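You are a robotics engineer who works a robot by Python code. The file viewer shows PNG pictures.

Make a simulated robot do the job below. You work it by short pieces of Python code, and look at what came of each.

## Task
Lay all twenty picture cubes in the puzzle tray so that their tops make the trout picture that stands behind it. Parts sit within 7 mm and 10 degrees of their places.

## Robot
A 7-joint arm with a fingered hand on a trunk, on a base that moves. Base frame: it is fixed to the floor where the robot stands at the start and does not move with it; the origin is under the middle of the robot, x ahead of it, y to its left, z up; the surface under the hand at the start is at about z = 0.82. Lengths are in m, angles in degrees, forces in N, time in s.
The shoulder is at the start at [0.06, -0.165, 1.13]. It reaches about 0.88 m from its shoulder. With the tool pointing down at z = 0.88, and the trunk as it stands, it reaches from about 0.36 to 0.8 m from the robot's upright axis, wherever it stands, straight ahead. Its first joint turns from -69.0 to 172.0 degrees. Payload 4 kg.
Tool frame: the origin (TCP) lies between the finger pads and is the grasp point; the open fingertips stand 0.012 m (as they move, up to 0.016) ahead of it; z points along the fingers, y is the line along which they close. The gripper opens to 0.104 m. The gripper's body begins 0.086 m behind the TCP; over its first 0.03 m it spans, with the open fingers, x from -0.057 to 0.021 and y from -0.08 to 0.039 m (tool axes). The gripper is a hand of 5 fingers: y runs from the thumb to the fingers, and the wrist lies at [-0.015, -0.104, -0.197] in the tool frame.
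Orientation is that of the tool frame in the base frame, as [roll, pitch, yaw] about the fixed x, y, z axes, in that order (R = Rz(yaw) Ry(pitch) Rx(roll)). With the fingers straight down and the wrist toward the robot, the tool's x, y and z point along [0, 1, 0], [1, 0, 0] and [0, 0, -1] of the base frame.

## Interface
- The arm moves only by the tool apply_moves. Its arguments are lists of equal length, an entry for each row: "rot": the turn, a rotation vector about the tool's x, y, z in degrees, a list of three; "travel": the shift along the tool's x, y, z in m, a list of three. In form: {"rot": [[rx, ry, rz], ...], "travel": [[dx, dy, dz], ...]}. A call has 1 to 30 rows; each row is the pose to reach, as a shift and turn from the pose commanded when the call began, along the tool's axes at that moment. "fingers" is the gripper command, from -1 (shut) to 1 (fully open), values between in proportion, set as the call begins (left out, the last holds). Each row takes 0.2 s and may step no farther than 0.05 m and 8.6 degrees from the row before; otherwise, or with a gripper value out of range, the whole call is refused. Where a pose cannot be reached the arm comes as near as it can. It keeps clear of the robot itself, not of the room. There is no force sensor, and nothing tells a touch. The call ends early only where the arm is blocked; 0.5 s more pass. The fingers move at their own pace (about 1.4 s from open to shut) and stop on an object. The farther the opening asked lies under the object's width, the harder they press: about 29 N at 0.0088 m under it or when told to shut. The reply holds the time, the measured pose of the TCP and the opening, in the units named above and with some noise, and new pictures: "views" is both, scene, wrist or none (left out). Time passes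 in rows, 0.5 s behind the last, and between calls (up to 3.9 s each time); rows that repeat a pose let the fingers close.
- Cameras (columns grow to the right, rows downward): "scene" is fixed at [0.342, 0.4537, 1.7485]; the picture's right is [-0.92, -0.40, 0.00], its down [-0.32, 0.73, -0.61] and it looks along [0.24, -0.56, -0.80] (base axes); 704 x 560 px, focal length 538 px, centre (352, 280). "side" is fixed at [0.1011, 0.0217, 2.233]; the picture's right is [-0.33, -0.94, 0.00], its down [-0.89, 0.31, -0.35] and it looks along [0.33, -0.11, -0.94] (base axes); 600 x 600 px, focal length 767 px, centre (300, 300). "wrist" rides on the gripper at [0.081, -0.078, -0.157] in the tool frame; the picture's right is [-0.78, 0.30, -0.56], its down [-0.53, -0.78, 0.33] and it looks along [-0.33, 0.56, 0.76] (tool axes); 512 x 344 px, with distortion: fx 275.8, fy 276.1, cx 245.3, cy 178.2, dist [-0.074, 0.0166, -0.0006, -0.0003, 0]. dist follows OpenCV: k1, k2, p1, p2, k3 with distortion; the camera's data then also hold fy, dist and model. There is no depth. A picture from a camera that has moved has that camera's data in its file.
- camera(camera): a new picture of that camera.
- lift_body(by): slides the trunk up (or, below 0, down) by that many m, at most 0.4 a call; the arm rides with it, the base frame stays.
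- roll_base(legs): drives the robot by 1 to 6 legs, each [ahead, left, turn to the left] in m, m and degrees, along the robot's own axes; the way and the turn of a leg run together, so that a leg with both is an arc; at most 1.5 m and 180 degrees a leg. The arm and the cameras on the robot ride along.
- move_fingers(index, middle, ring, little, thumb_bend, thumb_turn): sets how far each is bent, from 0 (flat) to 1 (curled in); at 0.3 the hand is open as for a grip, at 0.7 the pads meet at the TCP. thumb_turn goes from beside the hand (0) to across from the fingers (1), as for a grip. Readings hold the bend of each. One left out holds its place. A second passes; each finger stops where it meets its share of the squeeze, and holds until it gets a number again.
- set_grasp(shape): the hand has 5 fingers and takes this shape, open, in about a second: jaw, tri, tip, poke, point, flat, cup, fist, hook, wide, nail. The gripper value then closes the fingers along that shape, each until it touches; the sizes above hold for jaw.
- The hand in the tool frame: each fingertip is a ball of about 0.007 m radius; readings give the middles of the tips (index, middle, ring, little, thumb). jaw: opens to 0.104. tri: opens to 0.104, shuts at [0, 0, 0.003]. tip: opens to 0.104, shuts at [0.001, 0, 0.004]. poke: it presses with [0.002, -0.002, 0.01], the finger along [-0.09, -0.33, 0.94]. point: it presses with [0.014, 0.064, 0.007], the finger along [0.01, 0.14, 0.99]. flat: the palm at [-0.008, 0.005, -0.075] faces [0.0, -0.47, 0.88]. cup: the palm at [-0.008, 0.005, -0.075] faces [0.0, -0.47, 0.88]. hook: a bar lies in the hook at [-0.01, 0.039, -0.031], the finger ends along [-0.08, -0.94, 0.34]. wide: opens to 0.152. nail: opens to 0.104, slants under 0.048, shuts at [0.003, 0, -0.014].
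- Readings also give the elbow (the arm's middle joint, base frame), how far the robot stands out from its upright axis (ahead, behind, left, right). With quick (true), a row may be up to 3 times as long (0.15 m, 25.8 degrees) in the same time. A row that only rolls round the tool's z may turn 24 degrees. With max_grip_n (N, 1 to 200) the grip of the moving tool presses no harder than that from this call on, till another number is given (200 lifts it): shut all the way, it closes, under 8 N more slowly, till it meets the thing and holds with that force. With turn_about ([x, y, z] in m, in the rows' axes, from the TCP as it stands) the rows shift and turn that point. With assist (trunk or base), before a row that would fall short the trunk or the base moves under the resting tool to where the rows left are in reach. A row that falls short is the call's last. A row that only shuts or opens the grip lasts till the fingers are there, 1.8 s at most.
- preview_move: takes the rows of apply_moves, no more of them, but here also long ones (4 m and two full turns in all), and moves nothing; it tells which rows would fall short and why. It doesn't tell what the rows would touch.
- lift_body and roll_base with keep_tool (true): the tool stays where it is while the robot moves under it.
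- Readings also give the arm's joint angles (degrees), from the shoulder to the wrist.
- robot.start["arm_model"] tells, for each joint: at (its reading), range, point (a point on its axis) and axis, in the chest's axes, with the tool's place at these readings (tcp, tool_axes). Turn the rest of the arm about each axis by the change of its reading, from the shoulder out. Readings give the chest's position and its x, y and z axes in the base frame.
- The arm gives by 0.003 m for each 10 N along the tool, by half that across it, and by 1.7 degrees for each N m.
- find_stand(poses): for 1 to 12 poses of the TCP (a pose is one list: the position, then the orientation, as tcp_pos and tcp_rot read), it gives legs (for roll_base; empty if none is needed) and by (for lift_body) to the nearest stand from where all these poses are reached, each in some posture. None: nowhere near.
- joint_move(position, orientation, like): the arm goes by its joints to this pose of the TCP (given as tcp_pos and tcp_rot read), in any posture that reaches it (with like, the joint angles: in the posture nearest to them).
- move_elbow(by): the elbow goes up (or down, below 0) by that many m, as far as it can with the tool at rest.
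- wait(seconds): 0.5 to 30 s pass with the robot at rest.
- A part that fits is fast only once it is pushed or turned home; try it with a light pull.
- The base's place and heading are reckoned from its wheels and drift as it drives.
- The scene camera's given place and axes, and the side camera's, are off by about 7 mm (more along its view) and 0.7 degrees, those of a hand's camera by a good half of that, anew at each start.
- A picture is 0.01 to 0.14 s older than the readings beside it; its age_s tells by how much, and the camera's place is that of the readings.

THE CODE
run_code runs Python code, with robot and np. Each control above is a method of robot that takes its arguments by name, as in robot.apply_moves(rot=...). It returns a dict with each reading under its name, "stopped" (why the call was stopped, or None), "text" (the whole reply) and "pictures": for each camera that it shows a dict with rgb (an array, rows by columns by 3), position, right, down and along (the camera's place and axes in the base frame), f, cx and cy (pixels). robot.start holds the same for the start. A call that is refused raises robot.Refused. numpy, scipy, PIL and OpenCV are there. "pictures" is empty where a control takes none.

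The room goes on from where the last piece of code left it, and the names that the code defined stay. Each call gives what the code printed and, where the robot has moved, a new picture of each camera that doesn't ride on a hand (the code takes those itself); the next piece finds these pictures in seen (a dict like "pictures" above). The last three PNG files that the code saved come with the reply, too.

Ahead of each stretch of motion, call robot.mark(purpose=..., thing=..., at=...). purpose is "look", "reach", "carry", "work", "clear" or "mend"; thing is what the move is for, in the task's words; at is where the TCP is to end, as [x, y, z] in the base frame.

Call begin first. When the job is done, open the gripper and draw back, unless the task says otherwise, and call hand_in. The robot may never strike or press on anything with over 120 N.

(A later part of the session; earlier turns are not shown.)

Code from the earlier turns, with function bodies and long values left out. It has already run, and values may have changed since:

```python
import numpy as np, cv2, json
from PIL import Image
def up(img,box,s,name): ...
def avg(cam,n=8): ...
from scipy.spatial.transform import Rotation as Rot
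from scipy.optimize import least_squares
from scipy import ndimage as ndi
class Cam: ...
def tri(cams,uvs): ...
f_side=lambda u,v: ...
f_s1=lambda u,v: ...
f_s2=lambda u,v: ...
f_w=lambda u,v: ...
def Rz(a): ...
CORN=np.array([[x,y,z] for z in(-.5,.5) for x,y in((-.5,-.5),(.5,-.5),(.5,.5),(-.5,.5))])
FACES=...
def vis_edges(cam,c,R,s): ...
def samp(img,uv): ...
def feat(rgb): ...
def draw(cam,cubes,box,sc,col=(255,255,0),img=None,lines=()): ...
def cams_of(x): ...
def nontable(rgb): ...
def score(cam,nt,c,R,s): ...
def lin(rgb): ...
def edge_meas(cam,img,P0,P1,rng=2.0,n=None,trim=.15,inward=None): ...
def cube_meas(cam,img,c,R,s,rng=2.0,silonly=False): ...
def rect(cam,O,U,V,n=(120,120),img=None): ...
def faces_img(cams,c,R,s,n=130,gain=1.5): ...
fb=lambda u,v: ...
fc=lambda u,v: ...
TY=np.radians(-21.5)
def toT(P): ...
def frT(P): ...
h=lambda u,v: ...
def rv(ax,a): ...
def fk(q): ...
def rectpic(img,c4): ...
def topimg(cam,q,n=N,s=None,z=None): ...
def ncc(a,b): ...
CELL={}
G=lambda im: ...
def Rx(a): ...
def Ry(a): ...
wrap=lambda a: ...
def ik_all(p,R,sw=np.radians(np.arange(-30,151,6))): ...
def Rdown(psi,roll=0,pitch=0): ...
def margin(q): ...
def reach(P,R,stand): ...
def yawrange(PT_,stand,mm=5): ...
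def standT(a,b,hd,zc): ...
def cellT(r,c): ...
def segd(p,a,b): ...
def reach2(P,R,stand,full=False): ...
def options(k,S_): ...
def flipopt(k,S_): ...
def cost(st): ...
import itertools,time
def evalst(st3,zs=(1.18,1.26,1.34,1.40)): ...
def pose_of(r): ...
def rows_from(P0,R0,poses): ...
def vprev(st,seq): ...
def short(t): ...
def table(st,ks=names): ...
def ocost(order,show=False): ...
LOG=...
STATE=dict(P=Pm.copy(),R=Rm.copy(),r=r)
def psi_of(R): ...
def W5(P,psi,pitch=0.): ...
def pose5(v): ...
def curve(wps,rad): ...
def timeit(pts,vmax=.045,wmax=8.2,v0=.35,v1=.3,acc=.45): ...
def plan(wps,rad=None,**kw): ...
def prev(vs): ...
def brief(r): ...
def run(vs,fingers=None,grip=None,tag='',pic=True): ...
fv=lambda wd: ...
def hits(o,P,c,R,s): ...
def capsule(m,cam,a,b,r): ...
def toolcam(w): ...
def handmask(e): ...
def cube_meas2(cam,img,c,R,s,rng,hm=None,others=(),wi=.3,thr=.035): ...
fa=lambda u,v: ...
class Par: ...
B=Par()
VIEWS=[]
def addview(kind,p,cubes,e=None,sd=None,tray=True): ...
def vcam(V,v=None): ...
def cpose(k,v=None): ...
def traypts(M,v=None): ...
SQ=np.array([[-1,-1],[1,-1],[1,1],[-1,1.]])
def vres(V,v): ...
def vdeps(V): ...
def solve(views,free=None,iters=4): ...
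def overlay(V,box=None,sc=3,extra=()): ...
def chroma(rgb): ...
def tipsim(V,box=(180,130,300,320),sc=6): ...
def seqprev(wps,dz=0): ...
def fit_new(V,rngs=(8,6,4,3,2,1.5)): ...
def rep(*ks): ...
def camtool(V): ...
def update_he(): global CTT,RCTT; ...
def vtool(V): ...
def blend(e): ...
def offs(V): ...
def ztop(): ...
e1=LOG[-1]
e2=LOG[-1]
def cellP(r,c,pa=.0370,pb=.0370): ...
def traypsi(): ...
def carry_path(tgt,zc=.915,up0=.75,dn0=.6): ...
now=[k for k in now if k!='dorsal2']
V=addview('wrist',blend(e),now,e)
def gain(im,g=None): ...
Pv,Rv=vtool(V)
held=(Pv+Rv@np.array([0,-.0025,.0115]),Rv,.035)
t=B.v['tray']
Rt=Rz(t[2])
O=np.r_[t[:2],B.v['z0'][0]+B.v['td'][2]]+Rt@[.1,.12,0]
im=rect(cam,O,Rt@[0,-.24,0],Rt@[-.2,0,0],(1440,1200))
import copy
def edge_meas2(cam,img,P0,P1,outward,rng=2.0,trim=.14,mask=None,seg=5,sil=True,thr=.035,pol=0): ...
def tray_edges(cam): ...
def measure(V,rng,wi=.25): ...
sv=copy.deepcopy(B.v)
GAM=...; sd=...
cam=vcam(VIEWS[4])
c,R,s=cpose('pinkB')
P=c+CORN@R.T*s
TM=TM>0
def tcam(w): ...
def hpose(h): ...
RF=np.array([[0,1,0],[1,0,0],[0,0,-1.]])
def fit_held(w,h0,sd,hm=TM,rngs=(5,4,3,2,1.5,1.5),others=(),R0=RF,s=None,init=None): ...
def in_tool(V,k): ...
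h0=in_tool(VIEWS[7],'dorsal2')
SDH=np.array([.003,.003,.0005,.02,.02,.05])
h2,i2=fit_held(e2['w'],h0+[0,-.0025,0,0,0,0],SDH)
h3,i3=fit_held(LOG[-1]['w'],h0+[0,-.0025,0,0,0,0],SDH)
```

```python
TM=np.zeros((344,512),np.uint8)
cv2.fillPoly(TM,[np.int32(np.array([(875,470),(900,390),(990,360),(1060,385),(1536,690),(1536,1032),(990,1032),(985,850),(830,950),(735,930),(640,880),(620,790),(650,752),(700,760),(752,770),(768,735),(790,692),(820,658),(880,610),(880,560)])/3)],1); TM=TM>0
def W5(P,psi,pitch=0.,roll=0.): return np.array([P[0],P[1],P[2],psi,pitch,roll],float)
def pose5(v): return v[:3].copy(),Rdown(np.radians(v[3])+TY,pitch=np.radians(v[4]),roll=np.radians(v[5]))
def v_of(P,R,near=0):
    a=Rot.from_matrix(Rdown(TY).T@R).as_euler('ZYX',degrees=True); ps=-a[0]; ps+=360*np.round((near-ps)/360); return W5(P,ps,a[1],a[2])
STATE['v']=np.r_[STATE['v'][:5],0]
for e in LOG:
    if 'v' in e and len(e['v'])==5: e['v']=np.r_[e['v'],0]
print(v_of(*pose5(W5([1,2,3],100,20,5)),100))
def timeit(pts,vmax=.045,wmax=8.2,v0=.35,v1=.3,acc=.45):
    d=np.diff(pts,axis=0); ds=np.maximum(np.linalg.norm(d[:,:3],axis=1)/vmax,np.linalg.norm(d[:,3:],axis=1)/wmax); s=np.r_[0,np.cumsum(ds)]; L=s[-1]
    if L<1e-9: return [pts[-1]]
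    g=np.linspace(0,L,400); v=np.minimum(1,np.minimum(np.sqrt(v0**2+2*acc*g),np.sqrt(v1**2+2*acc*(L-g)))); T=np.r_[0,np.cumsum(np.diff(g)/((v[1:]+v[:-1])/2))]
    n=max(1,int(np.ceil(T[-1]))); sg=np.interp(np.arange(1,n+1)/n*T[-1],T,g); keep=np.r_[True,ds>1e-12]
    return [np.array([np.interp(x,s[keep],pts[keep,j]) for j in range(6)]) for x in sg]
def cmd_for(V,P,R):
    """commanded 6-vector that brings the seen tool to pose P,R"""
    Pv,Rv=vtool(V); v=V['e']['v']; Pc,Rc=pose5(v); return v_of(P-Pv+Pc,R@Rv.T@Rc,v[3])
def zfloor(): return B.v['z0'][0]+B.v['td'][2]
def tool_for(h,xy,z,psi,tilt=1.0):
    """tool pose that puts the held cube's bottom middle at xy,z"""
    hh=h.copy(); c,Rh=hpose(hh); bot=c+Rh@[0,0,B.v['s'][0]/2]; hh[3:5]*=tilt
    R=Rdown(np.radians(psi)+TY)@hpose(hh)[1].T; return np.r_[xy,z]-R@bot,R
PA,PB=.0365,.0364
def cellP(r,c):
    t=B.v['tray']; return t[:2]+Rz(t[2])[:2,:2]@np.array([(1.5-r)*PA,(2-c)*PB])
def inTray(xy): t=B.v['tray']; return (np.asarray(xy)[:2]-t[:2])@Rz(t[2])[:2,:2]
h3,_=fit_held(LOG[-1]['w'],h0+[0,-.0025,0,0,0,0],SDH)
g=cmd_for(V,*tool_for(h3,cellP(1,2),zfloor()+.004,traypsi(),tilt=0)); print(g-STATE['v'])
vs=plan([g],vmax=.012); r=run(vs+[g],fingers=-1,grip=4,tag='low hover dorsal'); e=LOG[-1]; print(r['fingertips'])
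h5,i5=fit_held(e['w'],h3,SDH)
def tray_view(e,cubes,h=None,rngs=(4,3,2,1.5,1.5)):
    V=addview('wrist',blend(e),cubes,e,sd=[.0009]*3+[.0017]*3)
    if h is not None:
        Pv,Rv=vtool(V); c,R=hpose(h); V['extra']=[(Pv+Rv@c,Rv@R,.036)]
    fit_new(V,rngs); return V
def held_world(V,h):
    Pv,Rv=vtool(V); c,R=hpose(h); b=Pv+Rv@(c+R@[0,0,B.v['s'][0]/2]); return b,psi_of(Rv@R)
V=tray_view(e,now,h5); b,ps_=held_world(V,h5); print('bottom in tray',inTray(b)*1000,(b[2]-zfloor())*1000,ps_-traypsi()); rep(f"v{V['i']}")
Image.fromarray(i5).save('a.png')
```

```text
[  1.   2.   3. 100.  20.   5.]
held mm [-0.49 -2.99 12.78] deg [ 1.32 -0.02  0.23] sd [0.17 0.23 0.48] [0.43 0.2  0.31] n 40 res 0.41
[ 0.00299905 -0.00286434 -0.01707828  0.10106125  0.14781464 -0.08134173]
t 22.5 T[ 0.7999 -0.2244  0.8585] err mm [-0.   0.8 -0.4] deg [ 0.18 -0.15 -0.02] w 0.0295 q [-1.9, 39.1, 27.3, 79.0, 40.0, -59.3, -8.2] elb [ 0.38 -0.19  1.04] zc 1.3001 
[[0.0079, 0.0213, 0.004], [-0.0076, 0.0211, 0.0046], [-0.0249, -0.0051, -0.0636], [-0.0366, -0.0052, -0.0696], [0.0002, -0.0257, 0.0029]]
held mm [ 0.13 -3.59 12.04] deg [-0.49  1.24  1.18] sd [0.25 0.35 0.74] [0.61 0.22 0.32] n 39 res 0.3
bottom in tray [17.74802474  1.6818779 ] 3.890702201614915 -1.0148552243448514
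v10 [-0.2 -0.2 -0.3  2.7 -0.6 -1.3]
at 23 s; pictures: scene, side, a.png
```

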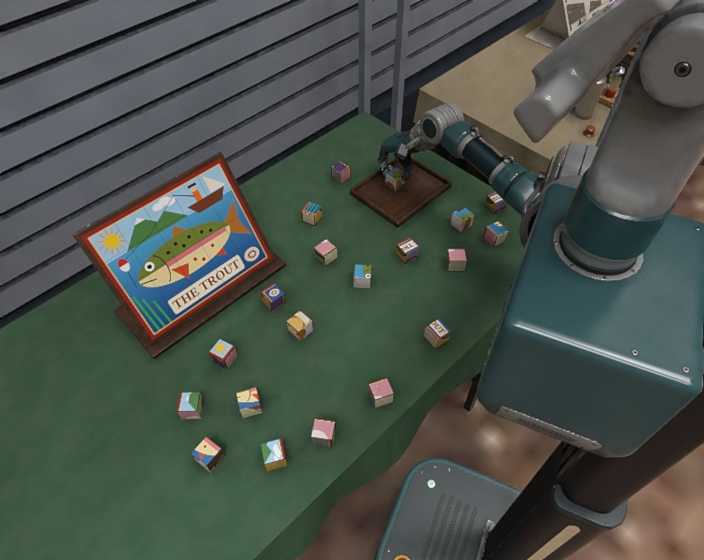

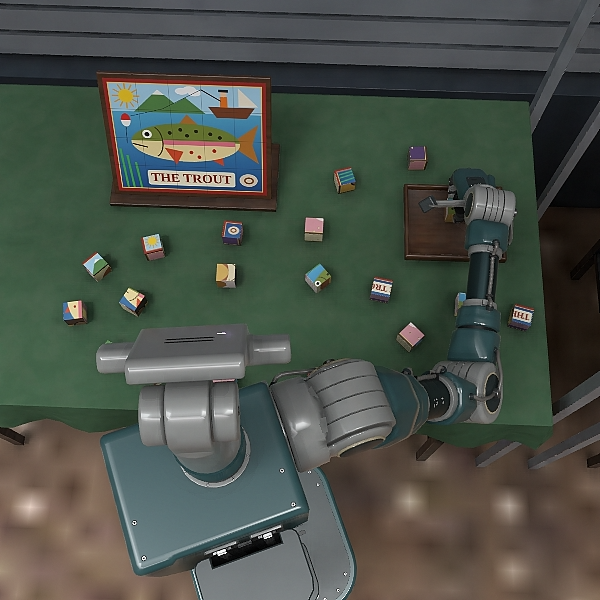

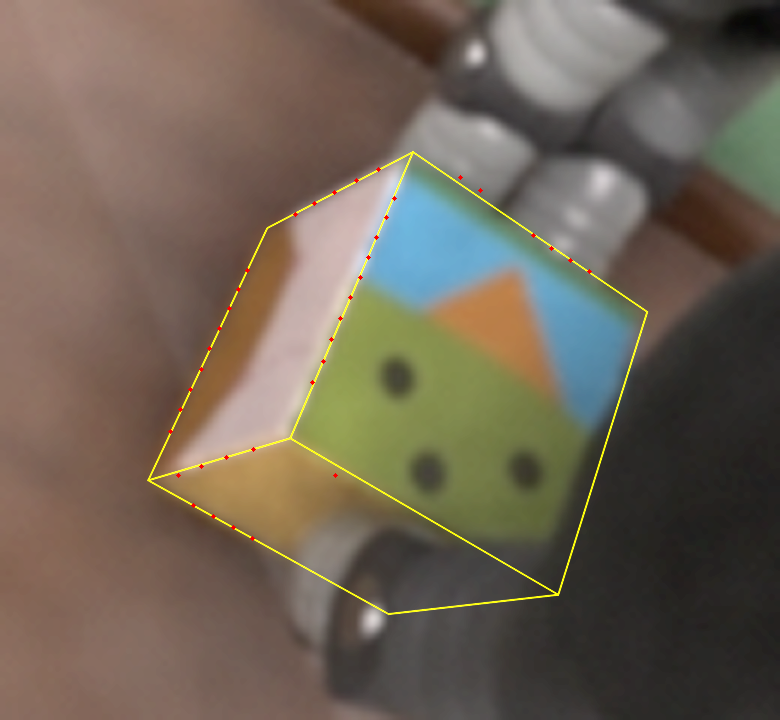

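```python
def face_grid(fn,m=.043,n=27):
    nv=np.array(FACES[fn][1],float); ax=[i for i in range(3) if nv[i]==0]; u=np.linspace(-.5+m,.5-m,n); a,b=np.meshgrid(u,u); P=np.tile(nv/2,(n*n,1)); P[:,ax[0]]=a.ravel(); P[:,ax[1]]=b.ravel()
    return P,np.c_[np.ones(n*n),a.ravel(),b.ravel()]
def logim(rgb): return np.log(ndi.gaussian_filter(rgb.astype(np.float32),(.6,.6,0))+8)
def capture(cam,rgb,c,R,s,hm=None,others=(),faces=None):
    L=logim(rgb); T={}; H,W=L.shape[:2]; hmf=None if hm is None else ndi.binary_dilation(hm,iterations=2).astype(np.float32)
    for fn,(ix,n) in FACES.items():
        nv=R@np.array(n,float); cosv=nv@(cam.c-c-nv*s/2)/np.linalg.norm(cam.c-c)
        if cosv<.2 or (faces and fn not in faces): continue
        P,A=face_grid(fn,m=.04 if cosv>.6 else .04); Pw=c+P@R.T*s; uv=cam.proj(Pw); ok=(uv.min(1)>3)&(uv[:,0]<W-4)&(uv[:,1]<H-4)
        poly=cam.proj(c+CORN[ix]@R.T*s).astype(np.float32); ok&=np.array([cv2.pointPolygonTest(poly,(float(a),float(b)),True)>2.0 for a,b in uv])
        if hmf is not None: ok&=samp(hmf,uv)<.01
        for o in others: ok&=~hits(cam.c,Pw,o[0],o[1],o[2]+.003)
        if ok.sum()>25: T[fn]=(P[ok],A[ok],samp(L,uv[ok]),cv2.contourArea(poly)/729)
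    return T
def photo_terms(cam,L,T,c,R,s,hm=None,others=()):
    out=[]; H,W=L.shape[:2]; hmf=None if hm is None else ndi.binary_dilation(hm,iterations=2).astype(np.float32)
    for fn,(P,A,val,ar) in T.items():
        ix,n=FACES[fn]; nv=R@np.array(n,float)
        if nv@(cam.c-c-nv*s/2)/np.linalg.norm(cam.c-c)<.2: continue
        Pw=c+P@R.T*s; uv=cam.proj(Pw); ok=(uv.min(1)>3)&(uv[:,0]<W-4)&(uv[:,1]<H-4)
        poly=cam.proj(c+CORN[ix]@R.T*s).astype(np.float32); ok&=np.array([cv2.pointPolygonTest(poly,(float(a),float(b)),True)>2.0 for a,b in uv])
        if hmf is not None: ok&=samp(hmf,uv)<.01
        for o in others: ok&=~hits(cam.c,Pw,o[0],o[1],o[2]+.003)
        if ok.sum()<25: continue
        A_=np.c_[A[ok],A[ok,1]**2,A[ok,2]**2,A[ok,1]*A[ok,2]]; Q=[np.linalg.qr(np.c_[A_,val[ok,ch]])[0] for ch in range(3)]
        out.append((P[ok],Q,np.sqrt(min(ar,cv2.contourArea(poly)/729)/14)))
    return out
def photo_res(cam,L,terms,c,R,s,sig=.03):
    r=[]
    for P,Q,w_ in terms:
        I=samp(L,cam.proj(c+P@R.T*s))
        for ch in range(3): r.append((I[:,ch]-Q[ch]@(Q[ch].T@I[:,ch]))*w_/sig)
    return np.concatenate(r) if r else np.zeros(0)
def fit_held(w,h0,sd,T=None,hm=None,rngs=(4,3,2,1.5),others=(),s=None,init=None,we=1.,show=True):
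    hm=TM if hm is None else hm; cam=tcam(w); img=lin(w['rgb']); L=logim(w['rgb']); h=np.array(h0 if init is None else init,float); s=s or B.v['s'][0]
    for g in rngs:
        c,R=hpose(h); M=cube_meas2(cam,img,c,R@RF,s,g,hm,others,wi=.7,thr=.025); terms=photo_terms(cam,L,T,c,R@RF,s,hm,others) if T else []
        def f(h):
            c,R=hpose(h); return np.r_[((cam.proj(c+M[:,:3]@(R@RF).T*s)-M[:,3:5])*M[:,5:7]).sum(1)*M[:,7]/.4*we,photo_res(cam,L,terms,c,R@RF,s),(h-h0)/sd]
        so=least_squares(lambda d:f(h+d*SCL),np.zeros(6),loss='soft_l1',jac=lambda d:njac(lambda d:f(h+d*SCL),d)); h=h+so.x*SCL
    c,R=hpose(h); box=(160,170,290,290); im=draw(cam,[(c,R@RF,s)],box,5)
    for uv in M[:,3:5]: cv2.circle(im,tuple(np.int32(((uv-box[:2]+.5)*5-.5).round())),2,(255,0,0),-1)
    cov=np.sqrt(np.diag(np.linalg.inv(so.jac.T@so.jac)))*SCL
    if show: print('held mm',(h[:3]*1000).round(2),'deg',np.degrees(h[3:]).round(2),'bottom',((c+R@[0,0,s/2])*1000).round(2),'sd',(cov[:3]*1000).round(2),np.degrees(cov[3:]).round(2),'n',len(M),'res',np.median(np.abs(so.fun[:len(M)])).round(2),np.sqrt(np.mean(so.fun[len(M):-6]**2)).round(2) if terms else '')
    return h,gain(im)
SCL=np.array([.001]*3+[.02]*3)
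def njac(f,d,eps=.1):
    return np.array([(f(d+eps*e)-f(d-eps*e))/(2*eps) for e in np.eye(len(d))]).T
def grab_tex(V,k):
    h=in_tool(V,k); Pv,Rv=vtool(V); c,R=hpose(h); oth=[(Rv.T@(o[0]-Pv),Rv.T@o[1],o[2]) for o in [cpose(k2) for k2 in V['cubes'] if k2!=k]]
    return h,capture(tcam(V['p']),V['p']['rgb'],c,R@RF,B.v['s'][0],V['hm'],oth)
h0,TX=grab_tex(VIEWS[7],'dorsal2'); print({k:len(v[0]) for k,v in TX.items()})
ims=[]
for we in(.01,1):
    for e_ in(e2,LOG[-2],LOG[-1]):
        h_,im=fit_held(e_['w'],h0+[0,-.003,0,0,0,0],SDH,TX,we=we); ims.append(im)
Image.fromarray(np.vstack([np.hstack(ims[1:3]),np.hstack(ims[4:])])).save('a.png')
```

```text
{'+z': 626, '+y': 387, '-x': 516}
held mm [-0.47 -2.19 13.35] deg [0.07 0.03 1.56] bottom [-0.46 -2.21 31.08] sd [0.11 0.16 0.24] [0.22 0.2  0.14] n 34 res 0.01 0.4
held mm [-0.62 -2.72 14.12] deg [ 1.05 -0.17  0.62] bottom [-0.67 -3.05 31.85] sd [0.12 0.19 0.28] [0.25 0.19 0.17] n 39 res 0.01 0.49
held mm [-0.11 -3.29 13.84] deg [0.18 0.77 1.93] bottom [ 0.13 -3.34 31.57] sd [0.11 0.17 0.26] [0.23 0.18 0.15] n 38 res 0.01 0.46
held mm [-0.5  -2.08 13.47] deg [-0.1   0.16  1.47] bottom [-0.45 -2.05 31.2 ] sd [0.1  0.13 0.22] [0.16 0.16 0.13] n 34 res 0.48 0.4
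held mm [-0.72 -2.65 14.23] deg [ 1.04 -0.28  0.58] bottom [-0.81 -2.97 31.96] sd [0.1  0.14 0.24] [0.18 0.14 0.14] n 39 res 0.89 0.49
held mm [-0.26 -3.03 14.16] deg [-0.15  0.8   1.71] bottom [-1.000e-02 -2.980e+00  3.189e+01] sd [0.1  0.13 0.22] [0.17 0.14 0.13] n 39 res 0.81 0.46
at 23 s; pictures: a.png
```

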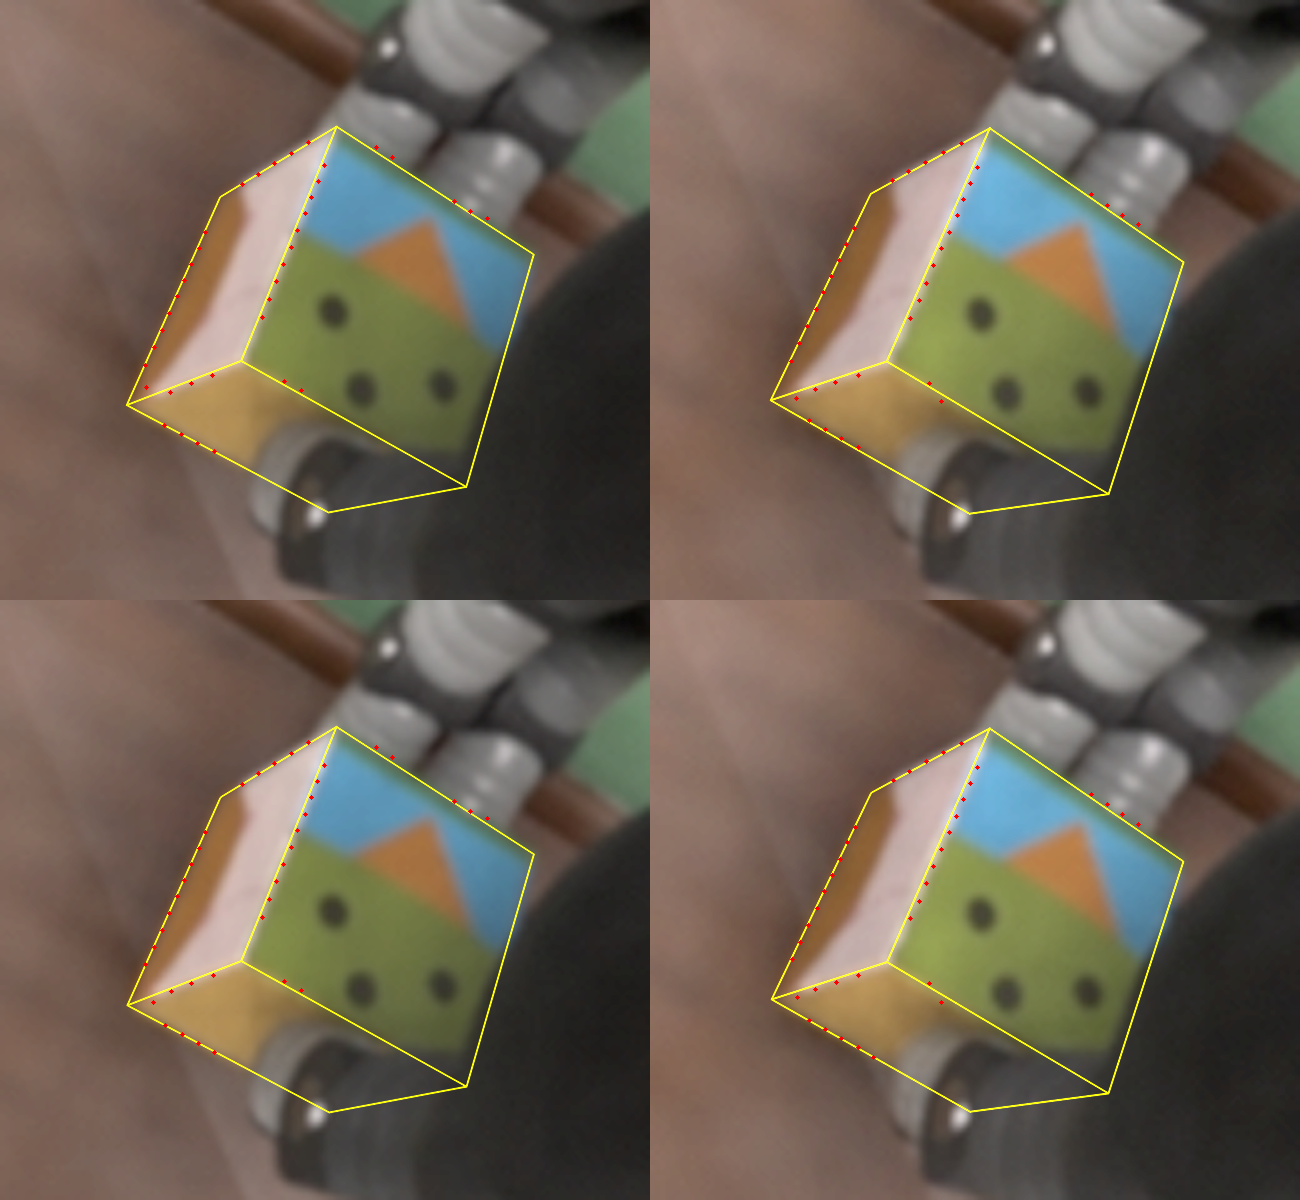

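```python
h5=h_; b,ps_=held_world(V,h5); print('bottom in tray',inTray(b)*1000,(b[2]-zfloor())*1000,ps_-traypsi())
g=cmd_for(V,*tool_for(h5,cellP(1,2),zfloor()-.0003,traypsi(),tilt=0)); print(g-STATE['v'])
r=run([g+[0,0,.0015,0,0,0],g],tag='set dorsal'); e3=LOG[-1]
h6,i6=fit_held(e3['w'],h5,SDH*[1,1,3,1,1,1],TX); V=tray_view(e3,now,h6); b,ps_=held_world(V,h6); print('bottom in tray',inTray(b)*1000,(b[2]-zfloor())*1000,ps_-traypsi())
robot.mark(purpose='clear',thing='picture cube with the back fin',at=[float(g[0]),float(g[1]),0.9])
r=run([g],fingers=fv(.046),tag='open dorsal'); e4=LOG[-1]; print(r['fingertips'])
h7,i7=fit_held(e4['w'],h6,SDH*[1,1,3,1,1,1],TX); V=tray_view(e4,now,h7); b,ps_=held_world(V,h7); print('bottom in tray',inTray(b)*1000,(b[2]-zfloor())*1000,ps_-traypsi())
Image.fromarray(np.hstack([i6,i7])).save('a.png')
```

```text
bottom in tray [18.20873224  1.1589985 ] 1.7620350343067193 -1.54546133999009
[-3.58066453e-04 -1.00531455e-03 -2.06122998e-03  1.54446362e+00
 -2.16169649e-02 -1.55439027e-02]
t 23.4 T[ 0.7997 -0.2259  0.8576] err mm [-0.3  0.3  0.7] deg [ 0.2  -0.13  0.12] w 0.0281 q [-1.9, 39.5, 27.2, 78.2, 41.7, -59.0, -10.3] elb [ 0.38 -0.19  1.04] zc 1.3001 
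held mm [-0.86 -2.89 14.43] deg [ 0.22 -0.59  0.06] bottom [-1.04 -2.96 32.16] sd [0.1  0.14 0.24] [0.18 0.15 0.14] n 37 res 1.04 0.44
bottom in tray [17.94523639 -1.39336346] 0.4519944892420469 1.5791128671069232
t 24.9 T[ 0.7998 -0.2257  0.8578] err mm [-0.2  0.5  0.9] deg [ 0.2  -0.13  0.12] w 0.0469 q [-1.9, 39.5, 27.2, 78.2, 41.7, -59.0, -10.2] elb [ 0.38 -0.19  1.04] zc 1.3001 
[[0.0081, 0.0302, 0.0037], [-0.0082, 0.0309, 0.0038], [-0.0252, -0.0075, -0.0568], [-0.0367, -0.0088, -0.0629], [-0.0006, -0.0311, 0.0026]]
held mm [-1.12 -2.76 15.92] deg [0.16 0.3  1.66] bottom [-1.03 -2.81 33.65] sd [0.1  0.14 0.23] [0.17 0.15 0.13] n 41 res 0.88 0.45
bottom in tray [18.10483944 -0.33347112] -1.3789360150490149 -0.012440952140312128
at 25 s; pictures: scene, side, a.png
```

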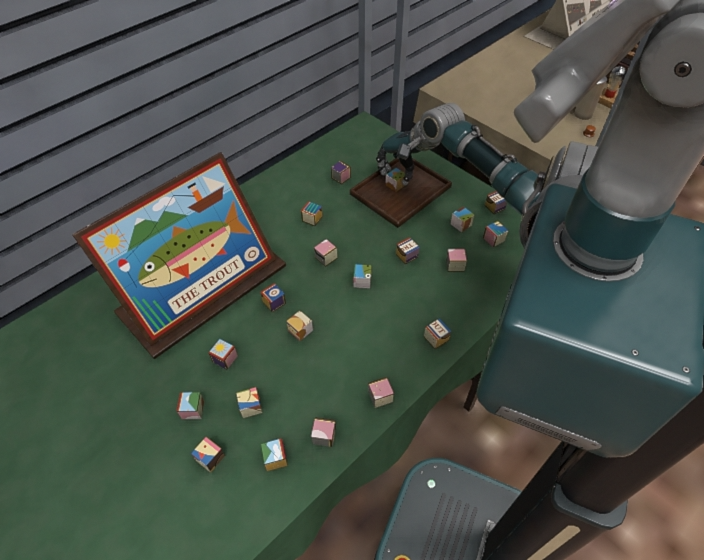

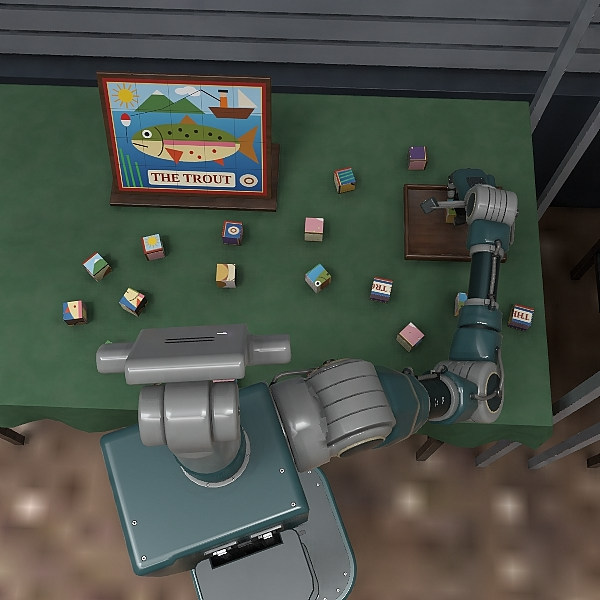

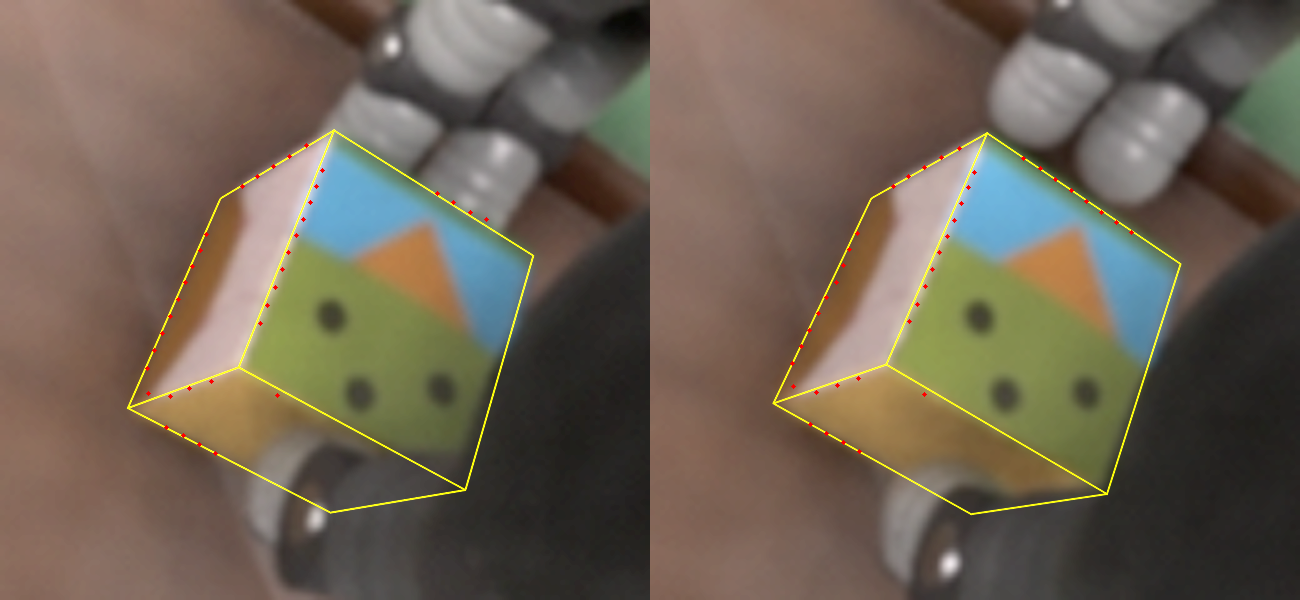

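```python
TEX={}
def measure(V,rng,wi=.25):
    cam=vcam(V); V['meas']=[]; V['ph']=[]; cp={k:cpose(k) for k in V['cubes']}; ex=V.get('extra',[])
    if 'chr' not in V: V['chr']=chroma(V['p']['rgb']); V['L']=logim(V['p']['rgb'])
    if 'L' not in V: V['L']=logim(V['p']['rgb'])
    for k,(c,R,s) in cp.items():
        oth=[o for k2,o in cp.items() if k2!=k and np.linalg.norm(o[0]-c)<.12]+ex
        M=cube_meas2(cam,V['img'],c,R,s,rng,V['hm'],oth,wi if V['kind']=='wrist' else 0)
        if k.endswith('@') and len(M):
            P=c+M[:,:3]@R.T*s; near=np.zeros(len(M),bool)
            for o in oth: near|=(np.abs((P-o[0])@o[1]).max(1)<o[2]/2+.005)
            M=M[~near&(M[:,2]>-.25)]
        if len(M)>3: V['meas'].append((k,M))
        if k in TEX and V['kind']=='wrist' and ((c-cam.c)@cam.R)[2]>.05 and np.linalg.norm(c-cam.c)<.35:
            t=photo_terms(cam,V['L'],TEX[k],c,R,s,V['hm'],oth)
            if t: V['ph'].append((k,t))
    if V['tray']:
        M=[]; ctr=cam.proj(np.r_[B.v['tray'][:2],.825])
        def mask(P3,pts):
            q=(P3-cam.c)@cam.R
            if q[:,2].min()<.03 or (np.hypot(q[:,0],q[:,1])/q[:,2]).max()>1.25: return True
            if V['hm'] is not None and samp(V['hm'].astype(np.float32),pts).max()>.1: return True
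            return any(hits(cam.c,P3,c2,R2,s2+.005).any() for c2,R2,s2 in list(cp.values())+ex)
        for a,b,kind,P in tray_edges(cam):
            for t,uv,nn,w_ in edge_meas2(cam,V['chr'] if kind==2 else V['img'],P[0],P[1],ctr,min(rng,2.5) if kind==0 else rng,trim=.06,mask=mask,seg=9,sil=False,thr=.02 if kind<2 else .01,pol=[-1,0,-1][kind]):
                M.append(np.r_[a+t*(b-a),kind,uv,nn,w_*[.8,.6,.6][kind]])
        if len(M)>3: V['meas'].append(('tray',np.array(M)))
def vres(V,v):
    cam=vcam(V,v); out=[]
    for k,M in V['meas']:
        if k=='tray': P=traypts(M,v)
        else: c,R,s=cpose(k,v); P=c+M[:,:3]@R.T*s
        out.append(((cam.proj(P)-M[:,3:5])*M[:,5:7]).sum(1)*M[:,7]/(.35 if V['kind']=='wrist' else .6))
    for k,t in V.get('ph',[]): out.append(photo_res(cam,V['L'],t,*cpose(k,v),sig=.05))
    return np.concatenate(out) if out else np.zeros(0)
def vdeps(V): return {'z0','s','td','tray',*( ['he',f"v{V['i']}"] if V['kind']=='wrist' else [V['kind']]),*['c:'+k for k,_ in V['meas']+V.get('ph',[]) if k!='tray']}
def solve(views,free=None,iters=4):
    dep=[vdeps(V) for V in views]; keys=[k for k in B.v if any(k in d for d in dep) and (free is None or k in free)]
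    off=np.r_[0,np.cumsum([len(B.v[k]) for k in keys])].astype(int); n=off[-1]
    for it in range(iters):
        H=np.zeros((n,n)); g=np.zeros(n)
        for V,d in zip(views,dep):
            if not any(k in d for k in keys): continue
            r0=vres(V,B.v)
            if not len(r0): continue
            cols=[];J=[]
            for k,o in zip(keys,off):
                if k not in d: continue
                for j in range(len(B.v[k])):
                    ep=1e-3 if (k.startswith('c:') and j==2) else 1e-4
                    B.v[k][j]+=ep; a=vres(V,B.v); B.v[k][j]-=2*ep; b=vres(V,B.v); B.v[k][j]+=ep; J.append((a-b)/2/ep); cols.append(o+j)
            J=np.array(J).T; w_=1/(1+(r0/1.5)**2); H[np.ix_(cols,cols)]+=J.T@(J*w_[:,None]); g[cols]+=J.T@(w_*r0)
        for k,o in zip(keys,off):
            mu,sd=B.pri[k]; ix=np.arange(o,o+len(mu)); H[ix,ix]+=1/sd**2; g[ix]+=(B.v[k]-mu)/sd**2
        dx=-np.linalg.solve(H,g)
        for k,o in zip(keys,off): B.v[k]+=dx[o:o+len(B.v[k])]
    sd=np.sqrt(np.diag(np.linalg.inv(H))); return {k:sd[o:o+len(B.v[k])] for k,o in zip(keys,off)}
def top_tex(V,k,Vg):
    """top texture from view V, in the frame that the cube had in the hand at view Vg"""
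    c,R,s=cpose(k); Rv=vtool(Vg)[1]; j=max(range(4),key=lambda j:np.trace(Rv.T@R@Rz(j*np.pi/2)@RF.T))
    return capture(vcam(V),V['p']['rgb'],c,R@Rz(j*np.pi/2),s,V['hm'],[cpose(k2) for k2 in V['cubes'] if k2!=k],faces=['+z'])
def register(k,V,h,tex):
    b,ps=held_world(V,h); B.add('c:'+k+'@',[b[0],b[1],np.radians(ps)+TY],sd=[.01,.01,.2]); TEX[k+'@']=tex; now.append(k+'@'); V['cubes'].append(k+'@'); V['extra']=[]
def trayrep():
    g=[['       .        ']*5 for _ in range(4)]
    for k in now:
        if k.endswith('@'):
            r_,c_=CELL[k.rstrip('@0123456789')]; q=B.v['c:'+k]; d=(inTray(q)-inTray(cellP(r_,c_)))*1000; a=(np.degrees(q[2]-B.v['tray'][2])+45)%90-45
            g[r_][c_]=f'{d[0]:+5.1f}{d[1]:+5.1f}{a:+5.1f}d'
    print('\n'.join('|'.join(x) for x in g))
def bundle(n=2,views=None,free=None):
    global sd
    vs_=views or VIEWS
    for i in range(n):
        for V_ in vs_: measure(V_,1.5)
        sd=solve(vs_,free,iters=2)
    return update_he()
register('dorsal',V,h7,top_tex(VIEWS[6],'dorsal2',VIEWS[7]))
t0=time.time(); print(bundle(),time.time()-t0); rep('s','td','tray','z0','he'); trayrep()
OPEN=.057; GY=-.0022
def grasp_pose(k,psi,dz,pitch=0):
    q=B.v['c:'+k]; a=np.degrees(q[2]-TY); psi=a+90*np.round((psi-a)/90); R=Rdown(np.radians(psi)+TY)
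    return W5(np.r_[q[:2],ztop()+dz]-R@[0,GY,0],psi)
def transit(tgt,zc=.905):
    v=STATE['v']; a=v.copy(); a[2]=max(zc,v[2]); b=tgt.copy(); b[2]=max(zc,tgt[2]+.004)
    d=max(np.linalg.norm(b[:2]-a[:2]),np.linalg.norm(b[3:]-a[3:])/8.2*.045,1e-3); f=min(.45,.05/d)
    return plan([a,b,tgt],[(.45,f),(f,.9)])
def new_view(e,free=(),rngs=(5,4,3,2,1.5,1.5),h=None):
    V=addview('wrist',blend(e),now,e,sd=[.0009]*3+[.0017]*3); e['V']=V
    if h is not None:
        Pv,Rv=vtool(V); c,R=hpose(h); V['extra']=[(Pv+Rv@c,Rv@R,.036)]
    for g in rngs:
        measure(V,g); solve([V],free=[f"v{V['i']}"],iters=2)
    return V
def refine(V,ks,n=2):
    fr=['c:'+k for k in ks]; vs_=[U for U in VIEWS if U is V or any(f in vdeps(U) for f in fr)]
    for i in range(n):
        solve(vs_,free=fr+[f"v{V['i']}"],iters=2); measure(V,1.5)
def qual(V,k):
    M=dict(V['meas']).get(k)
    if M is None: return 0,9
    c,R,s=cpose(k); r=((vcam(V).proj(c+M[:,:3]@R.T*s)-M[:,3:5])*M[:,5:7]).sum(1); return len(M),round(float(np.median(np.abs(r))),2)
CUR={}
def approach(k,psi,fingers=None):
    g=grasp_pose(k,psi,.032); robot.mark(purpose='reach',thing='picture cube '+DESC[k.rstrip('0123456789')],at=[float(g[0]),float(g[1]),round(float(ztop()-.005),4)])
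    vs=transit(g); low=g.copy(); low[2]-=.04; pv=prev(vs+[low]); print(k,len(vs),'rows',pv[:200])
    if not pv.startswith('every'): raise RuntimeError('preview')
    run(vs,fingers=fingers,tag='hover '+k); V=new_view(LOG[-1]); q0=B.v['c:'+k].copy(); refine(V,[k]); CUR.clear(); CUR.update(k=k,Vh=V)
    print('cube moved by',((B.v['c:'+k]-q0)*[1000,1000,57.3]).round(1),'quality',qual(V,k),'view',(B.v[f"v{V['i']}"]*1000).round(1)); return V
DESC=dict(dorsal='with the back fin',THE='that reads THE',OUT='that reads OUT',TR='that reads TR',ring='with the ring',reed='with the reeds',mouth='with the mouth',gill='with the gill',belly='with the rear belly fin',eye='with the eye',back='with the rear back',sun='with the sun',mount='with the mountain',cloud='with the cloud',pinkA='with the lower tail',pinkB='with the upper tail',pinkC='with the float',pinkD='with the angler',purple='with the sail',tan='with the spotted belly')
V=approach('THE',-104,fv(OPEN)); Image.fromarray(gain(overlay(V,sc=2))).save('a.png')
```

```text
[1.08 0.44 0.31] 6.207564830780029
s [35.5] [0.1]
td [146.5 182.4   6.  165.3 202.6  15.1] [0.7 0.7 0.5 0.7 0.7 0.7]
tray [ 642.3 -494.8 -373.5] [0.6 0.6 2.5]
z0 [819.7] [1.3]
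he [ 5.8  1.5  2.9  3.7 -0.3  6.8] [0.8 0.6 1.  1.4 1.2 1.8]
       .        |       .        |       .        |       .        |       .        
       .        |       .        | -0.4 -0.2 +0.4d|       .        |       .        
       .        |       .        |       .        |       .        |       .        
       .        |       .        |       .        |       .        |       .        
THE 15 rows every row is in reach
t 28.6 T[ 0.5734 -0.3445  0.8882] err mm [-1.9  0.6  1. ] deg [-0.2   0.1   0.16] w 0.0549 q [-6.0, 17.9, 52.3, 102.7, -20.6, -101.6, 68.3] elb [ 0.31 -0.1   0.98] zc 1.3001 
cube moved by [-0. -0. -0.] quality (57, 0.23) view [ 0.3 -0.3 -0.4  0.6 -1.3 -1.6]
at 29 s; pictures: scene, side, a.png
```

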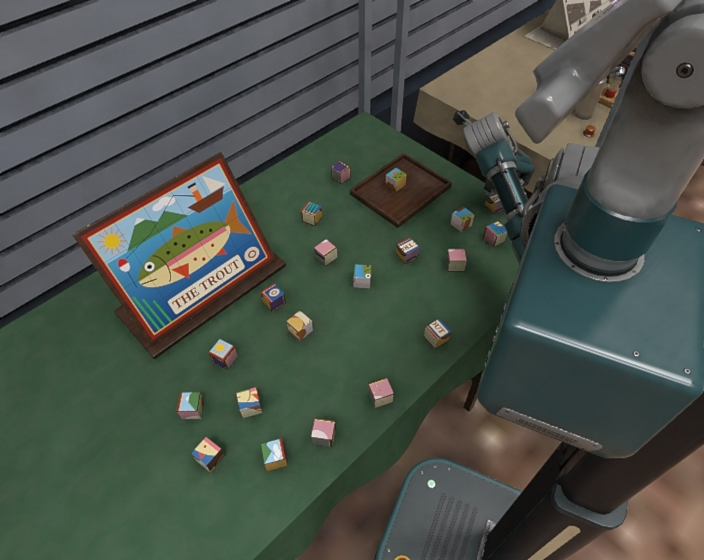

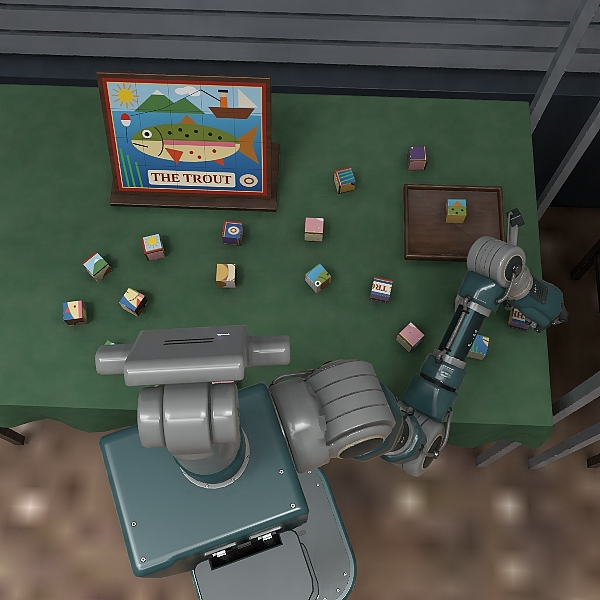

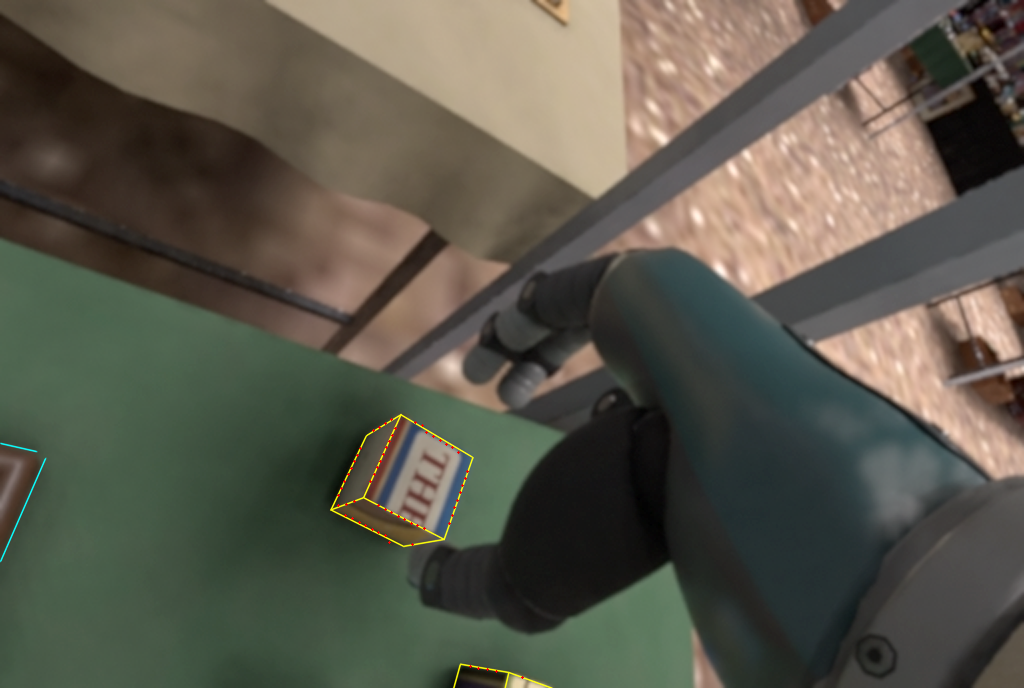

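```python
def descend(dz=-.006):
    k=CUR['k']; V=CUR['Vh']; g=cmd_for(V,*pose5(grasp_pose(k,STATE['v'][3],dz))); g[4:]=0
    d=g-STATE['v']; mid=g.copy(); mid[2]+=.02
    run(plan([mid,g],[(.5,.5)],vmax=.022),tag='at '+k); Vg=new_view(LOG[-1],rngs=(3,2,1.5)); refine(Vg,[k],1); CUR['Vg']=Vg
    CUR['h0'],CUR['TX']=grab_tex(Vg,k); CUR['top']=top_tex(V,k,Vg); print('in tool',(CUR['h0'][:3]*1000).round(1),np.degrees(CUR['h0'][3:]).round(1),qual(Vg,k))
def neighbours(rc): return [k for k in now if k.endswith('@') and max(abs(CELL[k.rstrip('@0123456789')][0]-rc[0]),abs(CELL[k.rstrip('@0123456789')][1]-rc[1]))<=1]
GRIP=.030
def carry(psi,clear=.005,zc=.915):
    k=CUR['k']; nm=k.rstrip('0123456789'); rc=CELL[nm]; CUR['psi']=psi; h=CUR['h0'].copy(); h[1]=-.0028; h[2]+=.0008; h[3:]=0
    lvl=B.v['s'][0] if neighbours(rc) else .010; CUR['lvl']=lvl
    P,R=tool_for(h,cellP(*rc),zfloor()+lvl+clear,psi+traypsi()); tgt=v_of(P,R,psi)
    robot.mark(purpose='carry',thing='picture cube '+DESC[nm],at=[float(P[0]),float(P[1]),round(float(P[2]-lvl-clear),4)])
    vs=carry_path(tgt,zc); low=tgt.copy(); low[2]-=lvl+clear; pv=prev(vs+[low]); print(len(vs),'rows',pv[:200])
    if not pv.startswith('every'): raise RuntimeError('preview')
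    r=run([STATE['v'].copy()]+vs,fingers=fv(GRIP),tag='tray hover '+k); now.remove(k); print(r['fingertips'][0],r['fingertips'][1],r['fingertips'][4])
    CUR['h']=h; return look_held()
def look_held(sdz=.001,rngs=(4,3,2,1.5,1.5)):
    e=LOG[-1]; sd_=SDH.copy(); sd_[2]=sdz; V=new_view(e,h=CUR['h'],rngs=rngs); Pv,Rv=vtool(V)
    oth=[(Rv.T@(o[0]-Pv),Rv.T@o[1],o[2]) for o in map(cpose,[k for k in now if k.endswith('@')])]
    h,im=fit_held(e['w'],CUR['h'],sd_,CUR['TX'],others=oth); CUR['h']=h; CUR['V']=V; c,R=hpose(h); V['extra']=[(Pv+Rv@c,Rv@R,.036)]
    b,ps=held_world(V,h); rc=CELL[CUR['k'].rstrip('0123456789')]
    print('bottom off cell',((inTray(b)-inTray(cellP(*rc)))*1000).round(2),'height',round((b[2]-zfloor())*1000,1),'yaw',round((ps-traypsi()+45)%90-45,2),'view',(B.v[f"v{V['i']}"]*1000).round(1))
    Image.fromarray(gain(overlay(V,(40,80,340,344),3,extra=[(Pv+Rv@c,Rv@R,B.v['s'][0])]))).save('a.png'); return V
descend(); robot_r=STATE['r']; V=carry(90)
```

```text
t 29.6 T[ 0.5758 -0.3456  0.8489] err mm [-1.2  0.6  1.1] deg [-0.3  -0.1  -0.02] w 0.0549 q [-6.4, 16.4, 51.1, 97.4, -20.9, -95.7, 71.7] elb [ 0.3  -0.1   0.98] zc 1.2999 
in tool [-0.8 -0.8 13. ] [ 0.2  0.1 -0. ] (51, 0.19)
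27 rows would fall short: row 25, 26, 27, 28 (row 25: joint 7 at its end (1 is at the shoulder); short by 0.002 m and 46.0 degrees; another posture of the arm reaches the last pose; with assist the robot look
Traceback (most recent call last):
  File "code34", line 25, in <module>
    descend(); robot_r=STATE['r']; V=carry(90)
                                     ~~~~~^^^^
  File "code34", line 15, in carry
    if not pv.startswith('every'): raise RuntimeError('preview')
                                   ^^^^^^^^^^^^^^^^^^^^^^^^^^^^^
RuntimeError: preview
at 30 s; pictures: scene, side
```

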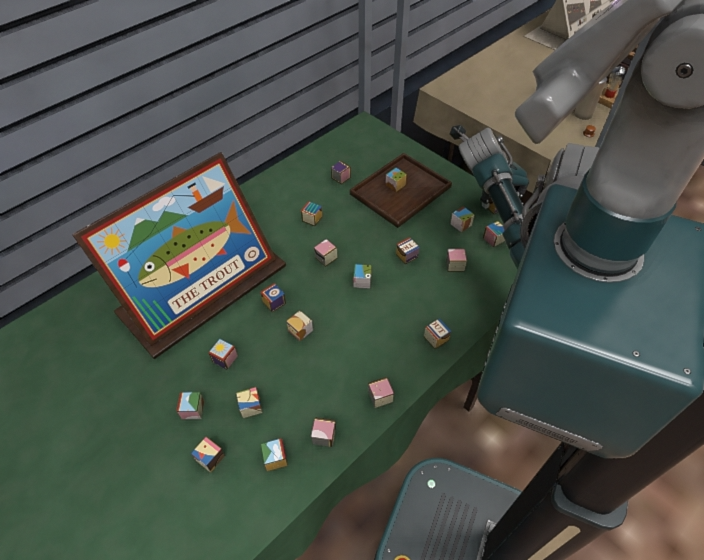

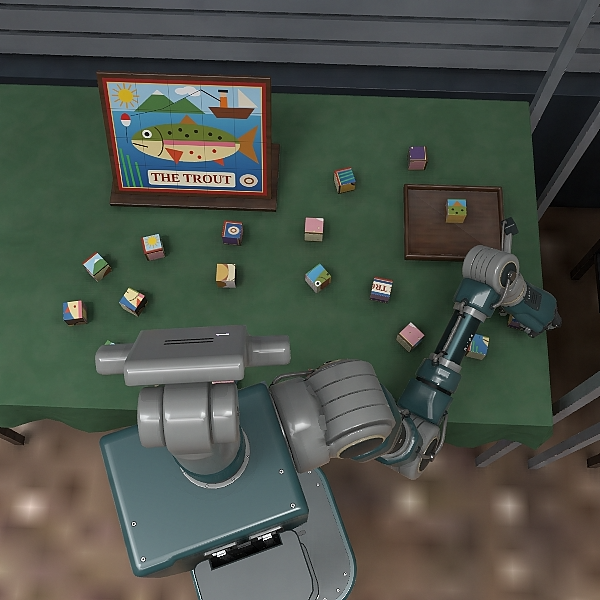

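```python
def showik(v,zc=None):
    P,R=pose5(v); ch=np.array(STATE['r']['chest position']); ch[2]=zc or ch[2]
    o=ik_all(P-ch,R,np.radians(np.arange(-20,121,20)))
    if o is None: print('out of reach'); return
    for q,e,s in zip(*o): print(int(round(np.degrees(s))),np.degrees(q).round().astype(int),toT(e+ch).round(2),margin(q).round())
h=CUR['h0'].copy(); h[3:]=0
P,R=tool_for(h,cellP(3,1),zfloor()+.015,90+traypsi()); tgt=v_of(P,R,90); showik(tgt); vs=carry_path(tgt); print(prev(vs))
for dz in(-.03,-.06,-.1): print(dz,short(prev([v-[0,0,dz,0,0,0] for v in vs])))
print(seqprev([STATE['v']+[0,0,.06,0,0,0],tgt+[0,0,.04,0,0,0],tgt]))
```

```text
-20 [  33   26   62   59   11 -120 -125] [ 0.51 -0.07  1.05] -5.0
0 [  24   31   49   59   33 -117 -114] [ 0.47 -0.11  1.05] -2.0
20 [  16   38   36   59   54 -110 -106] [ 0.45 -0.15  1.05] 5.0
40 [  10   46   23   59   72 -101 -102] [ 0.43 -0.2   1.08] 14.0
60 [   6   56    8   59   90  -91 -100] [ 0.43 -0.23  1.11] 24.0
80 [   6   65  -10   59  107  -81 -102] [ 0.43 -0.26  1.16] 34.0
100 [  17   74  -38   59  126  -72 -106] [ 0.45 -0.27  1.2 ] 38.0
120 [  53   78  -90   59  146  -65 -114] [ 0.47 -0.26  1.25] 18.0
would fall short: row 25, 26, 27 (row 25: joint 7 at its end (1 is at the shoulder); short by 0.002 m and 46.0 degrees; another posture of the arm reaches the last pose; with assist the robot looks for a place from which the rows are in reach)
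-0.03 ok
-0.06 ok
-0.1 25,26,27:j6, 7
Traceback (most recent call last):
  File "code35", line 10, in <module>
    print(seqprev([STATE['v']+[0,0,.06,0,0,0],tgt+[0,0,.04,0,0,0],tgt]))
          ~~~~~~~^^^^^^^^^^^^^^^^^^^^^^^^^^^^^^^^^^^^^^^^^^^^^^^^^^^^^^
  File "code22", line 39, in seqprev
    return short(prev([v-[0,0,dz,0,0] for v in vs]))
                       ~^~~~~~~~~~~~~
ValueError: operands could not be broadcast together with shapes (6,) (5,)
at 30 s; pictures: scene, side
```

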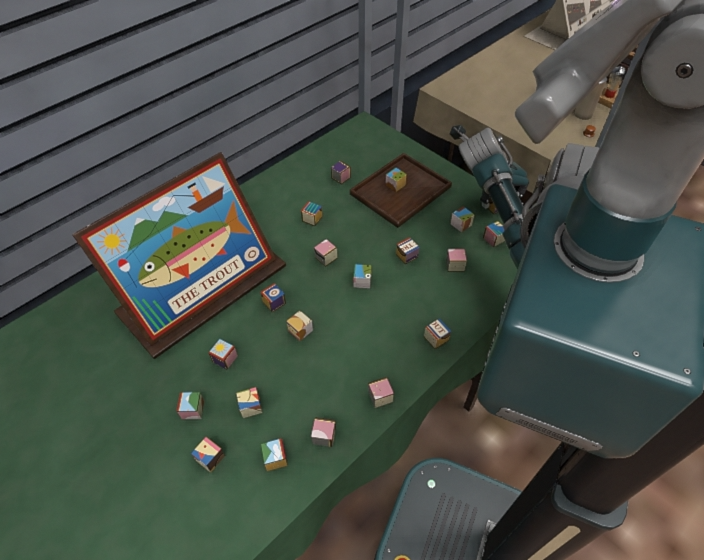

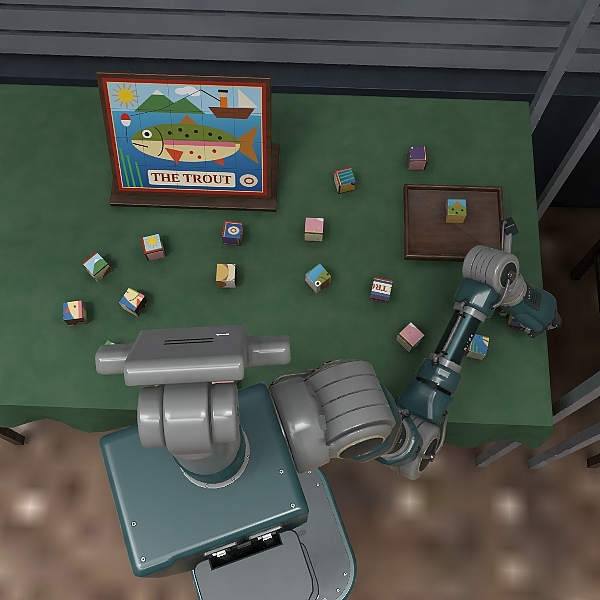

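```python
def rows_from(P0,R0,poses):
    rot=[]; last=np.zeros(3)
    for P,R in poses:
        a=Rot.from_matrix(R0.T@R).as_rotvec(); n=np.linalg.norm(a)
        if n>1e-6: a=min([a,a*(1-2*np.pi/n)],key=lambda x:np.linalg.norm(x-last))
        rot.append(np.degrees(a).tolist()); last=a
    return dict(rot=rot,travel=[(R0.T@(P-P0)).tolist() for P,R in poses])
def seqprev(wps,dz=0):
    vs=[]; last=STATE['v']
    for x in wps:
        n=int(np.abs(x[3:]-last[3:]).max()//40+1); vs+=[last+(x-last)*i/n for i in range(1,n+1)]; last=x
    return short(prev([v-[0,0,dz,0,0,0] for v in vs]))
print(np.array(rows_from(STATE['P'],STATE['R'],[pose5(v) for v in vs])['rot'])[-6:].round(1))
print(prev(vs))
print(seqprev([STATE['v']+[0,0,.06,0,0,0],tgt+[0,0,.04,0,0,0],tgt]))
```

```text
[[  -0.    -0.  -163.6]
 [  -0.    -0.  -171.6]
 [  -0.    -0.  -179.6]
 [  -0.    -0.  -187.6]
 [  -0.    -0.  -194.2]
 [  -0.    -0.  -194.3]]
every row is in reach
ok
at 30 s; pictures: scene, side
```

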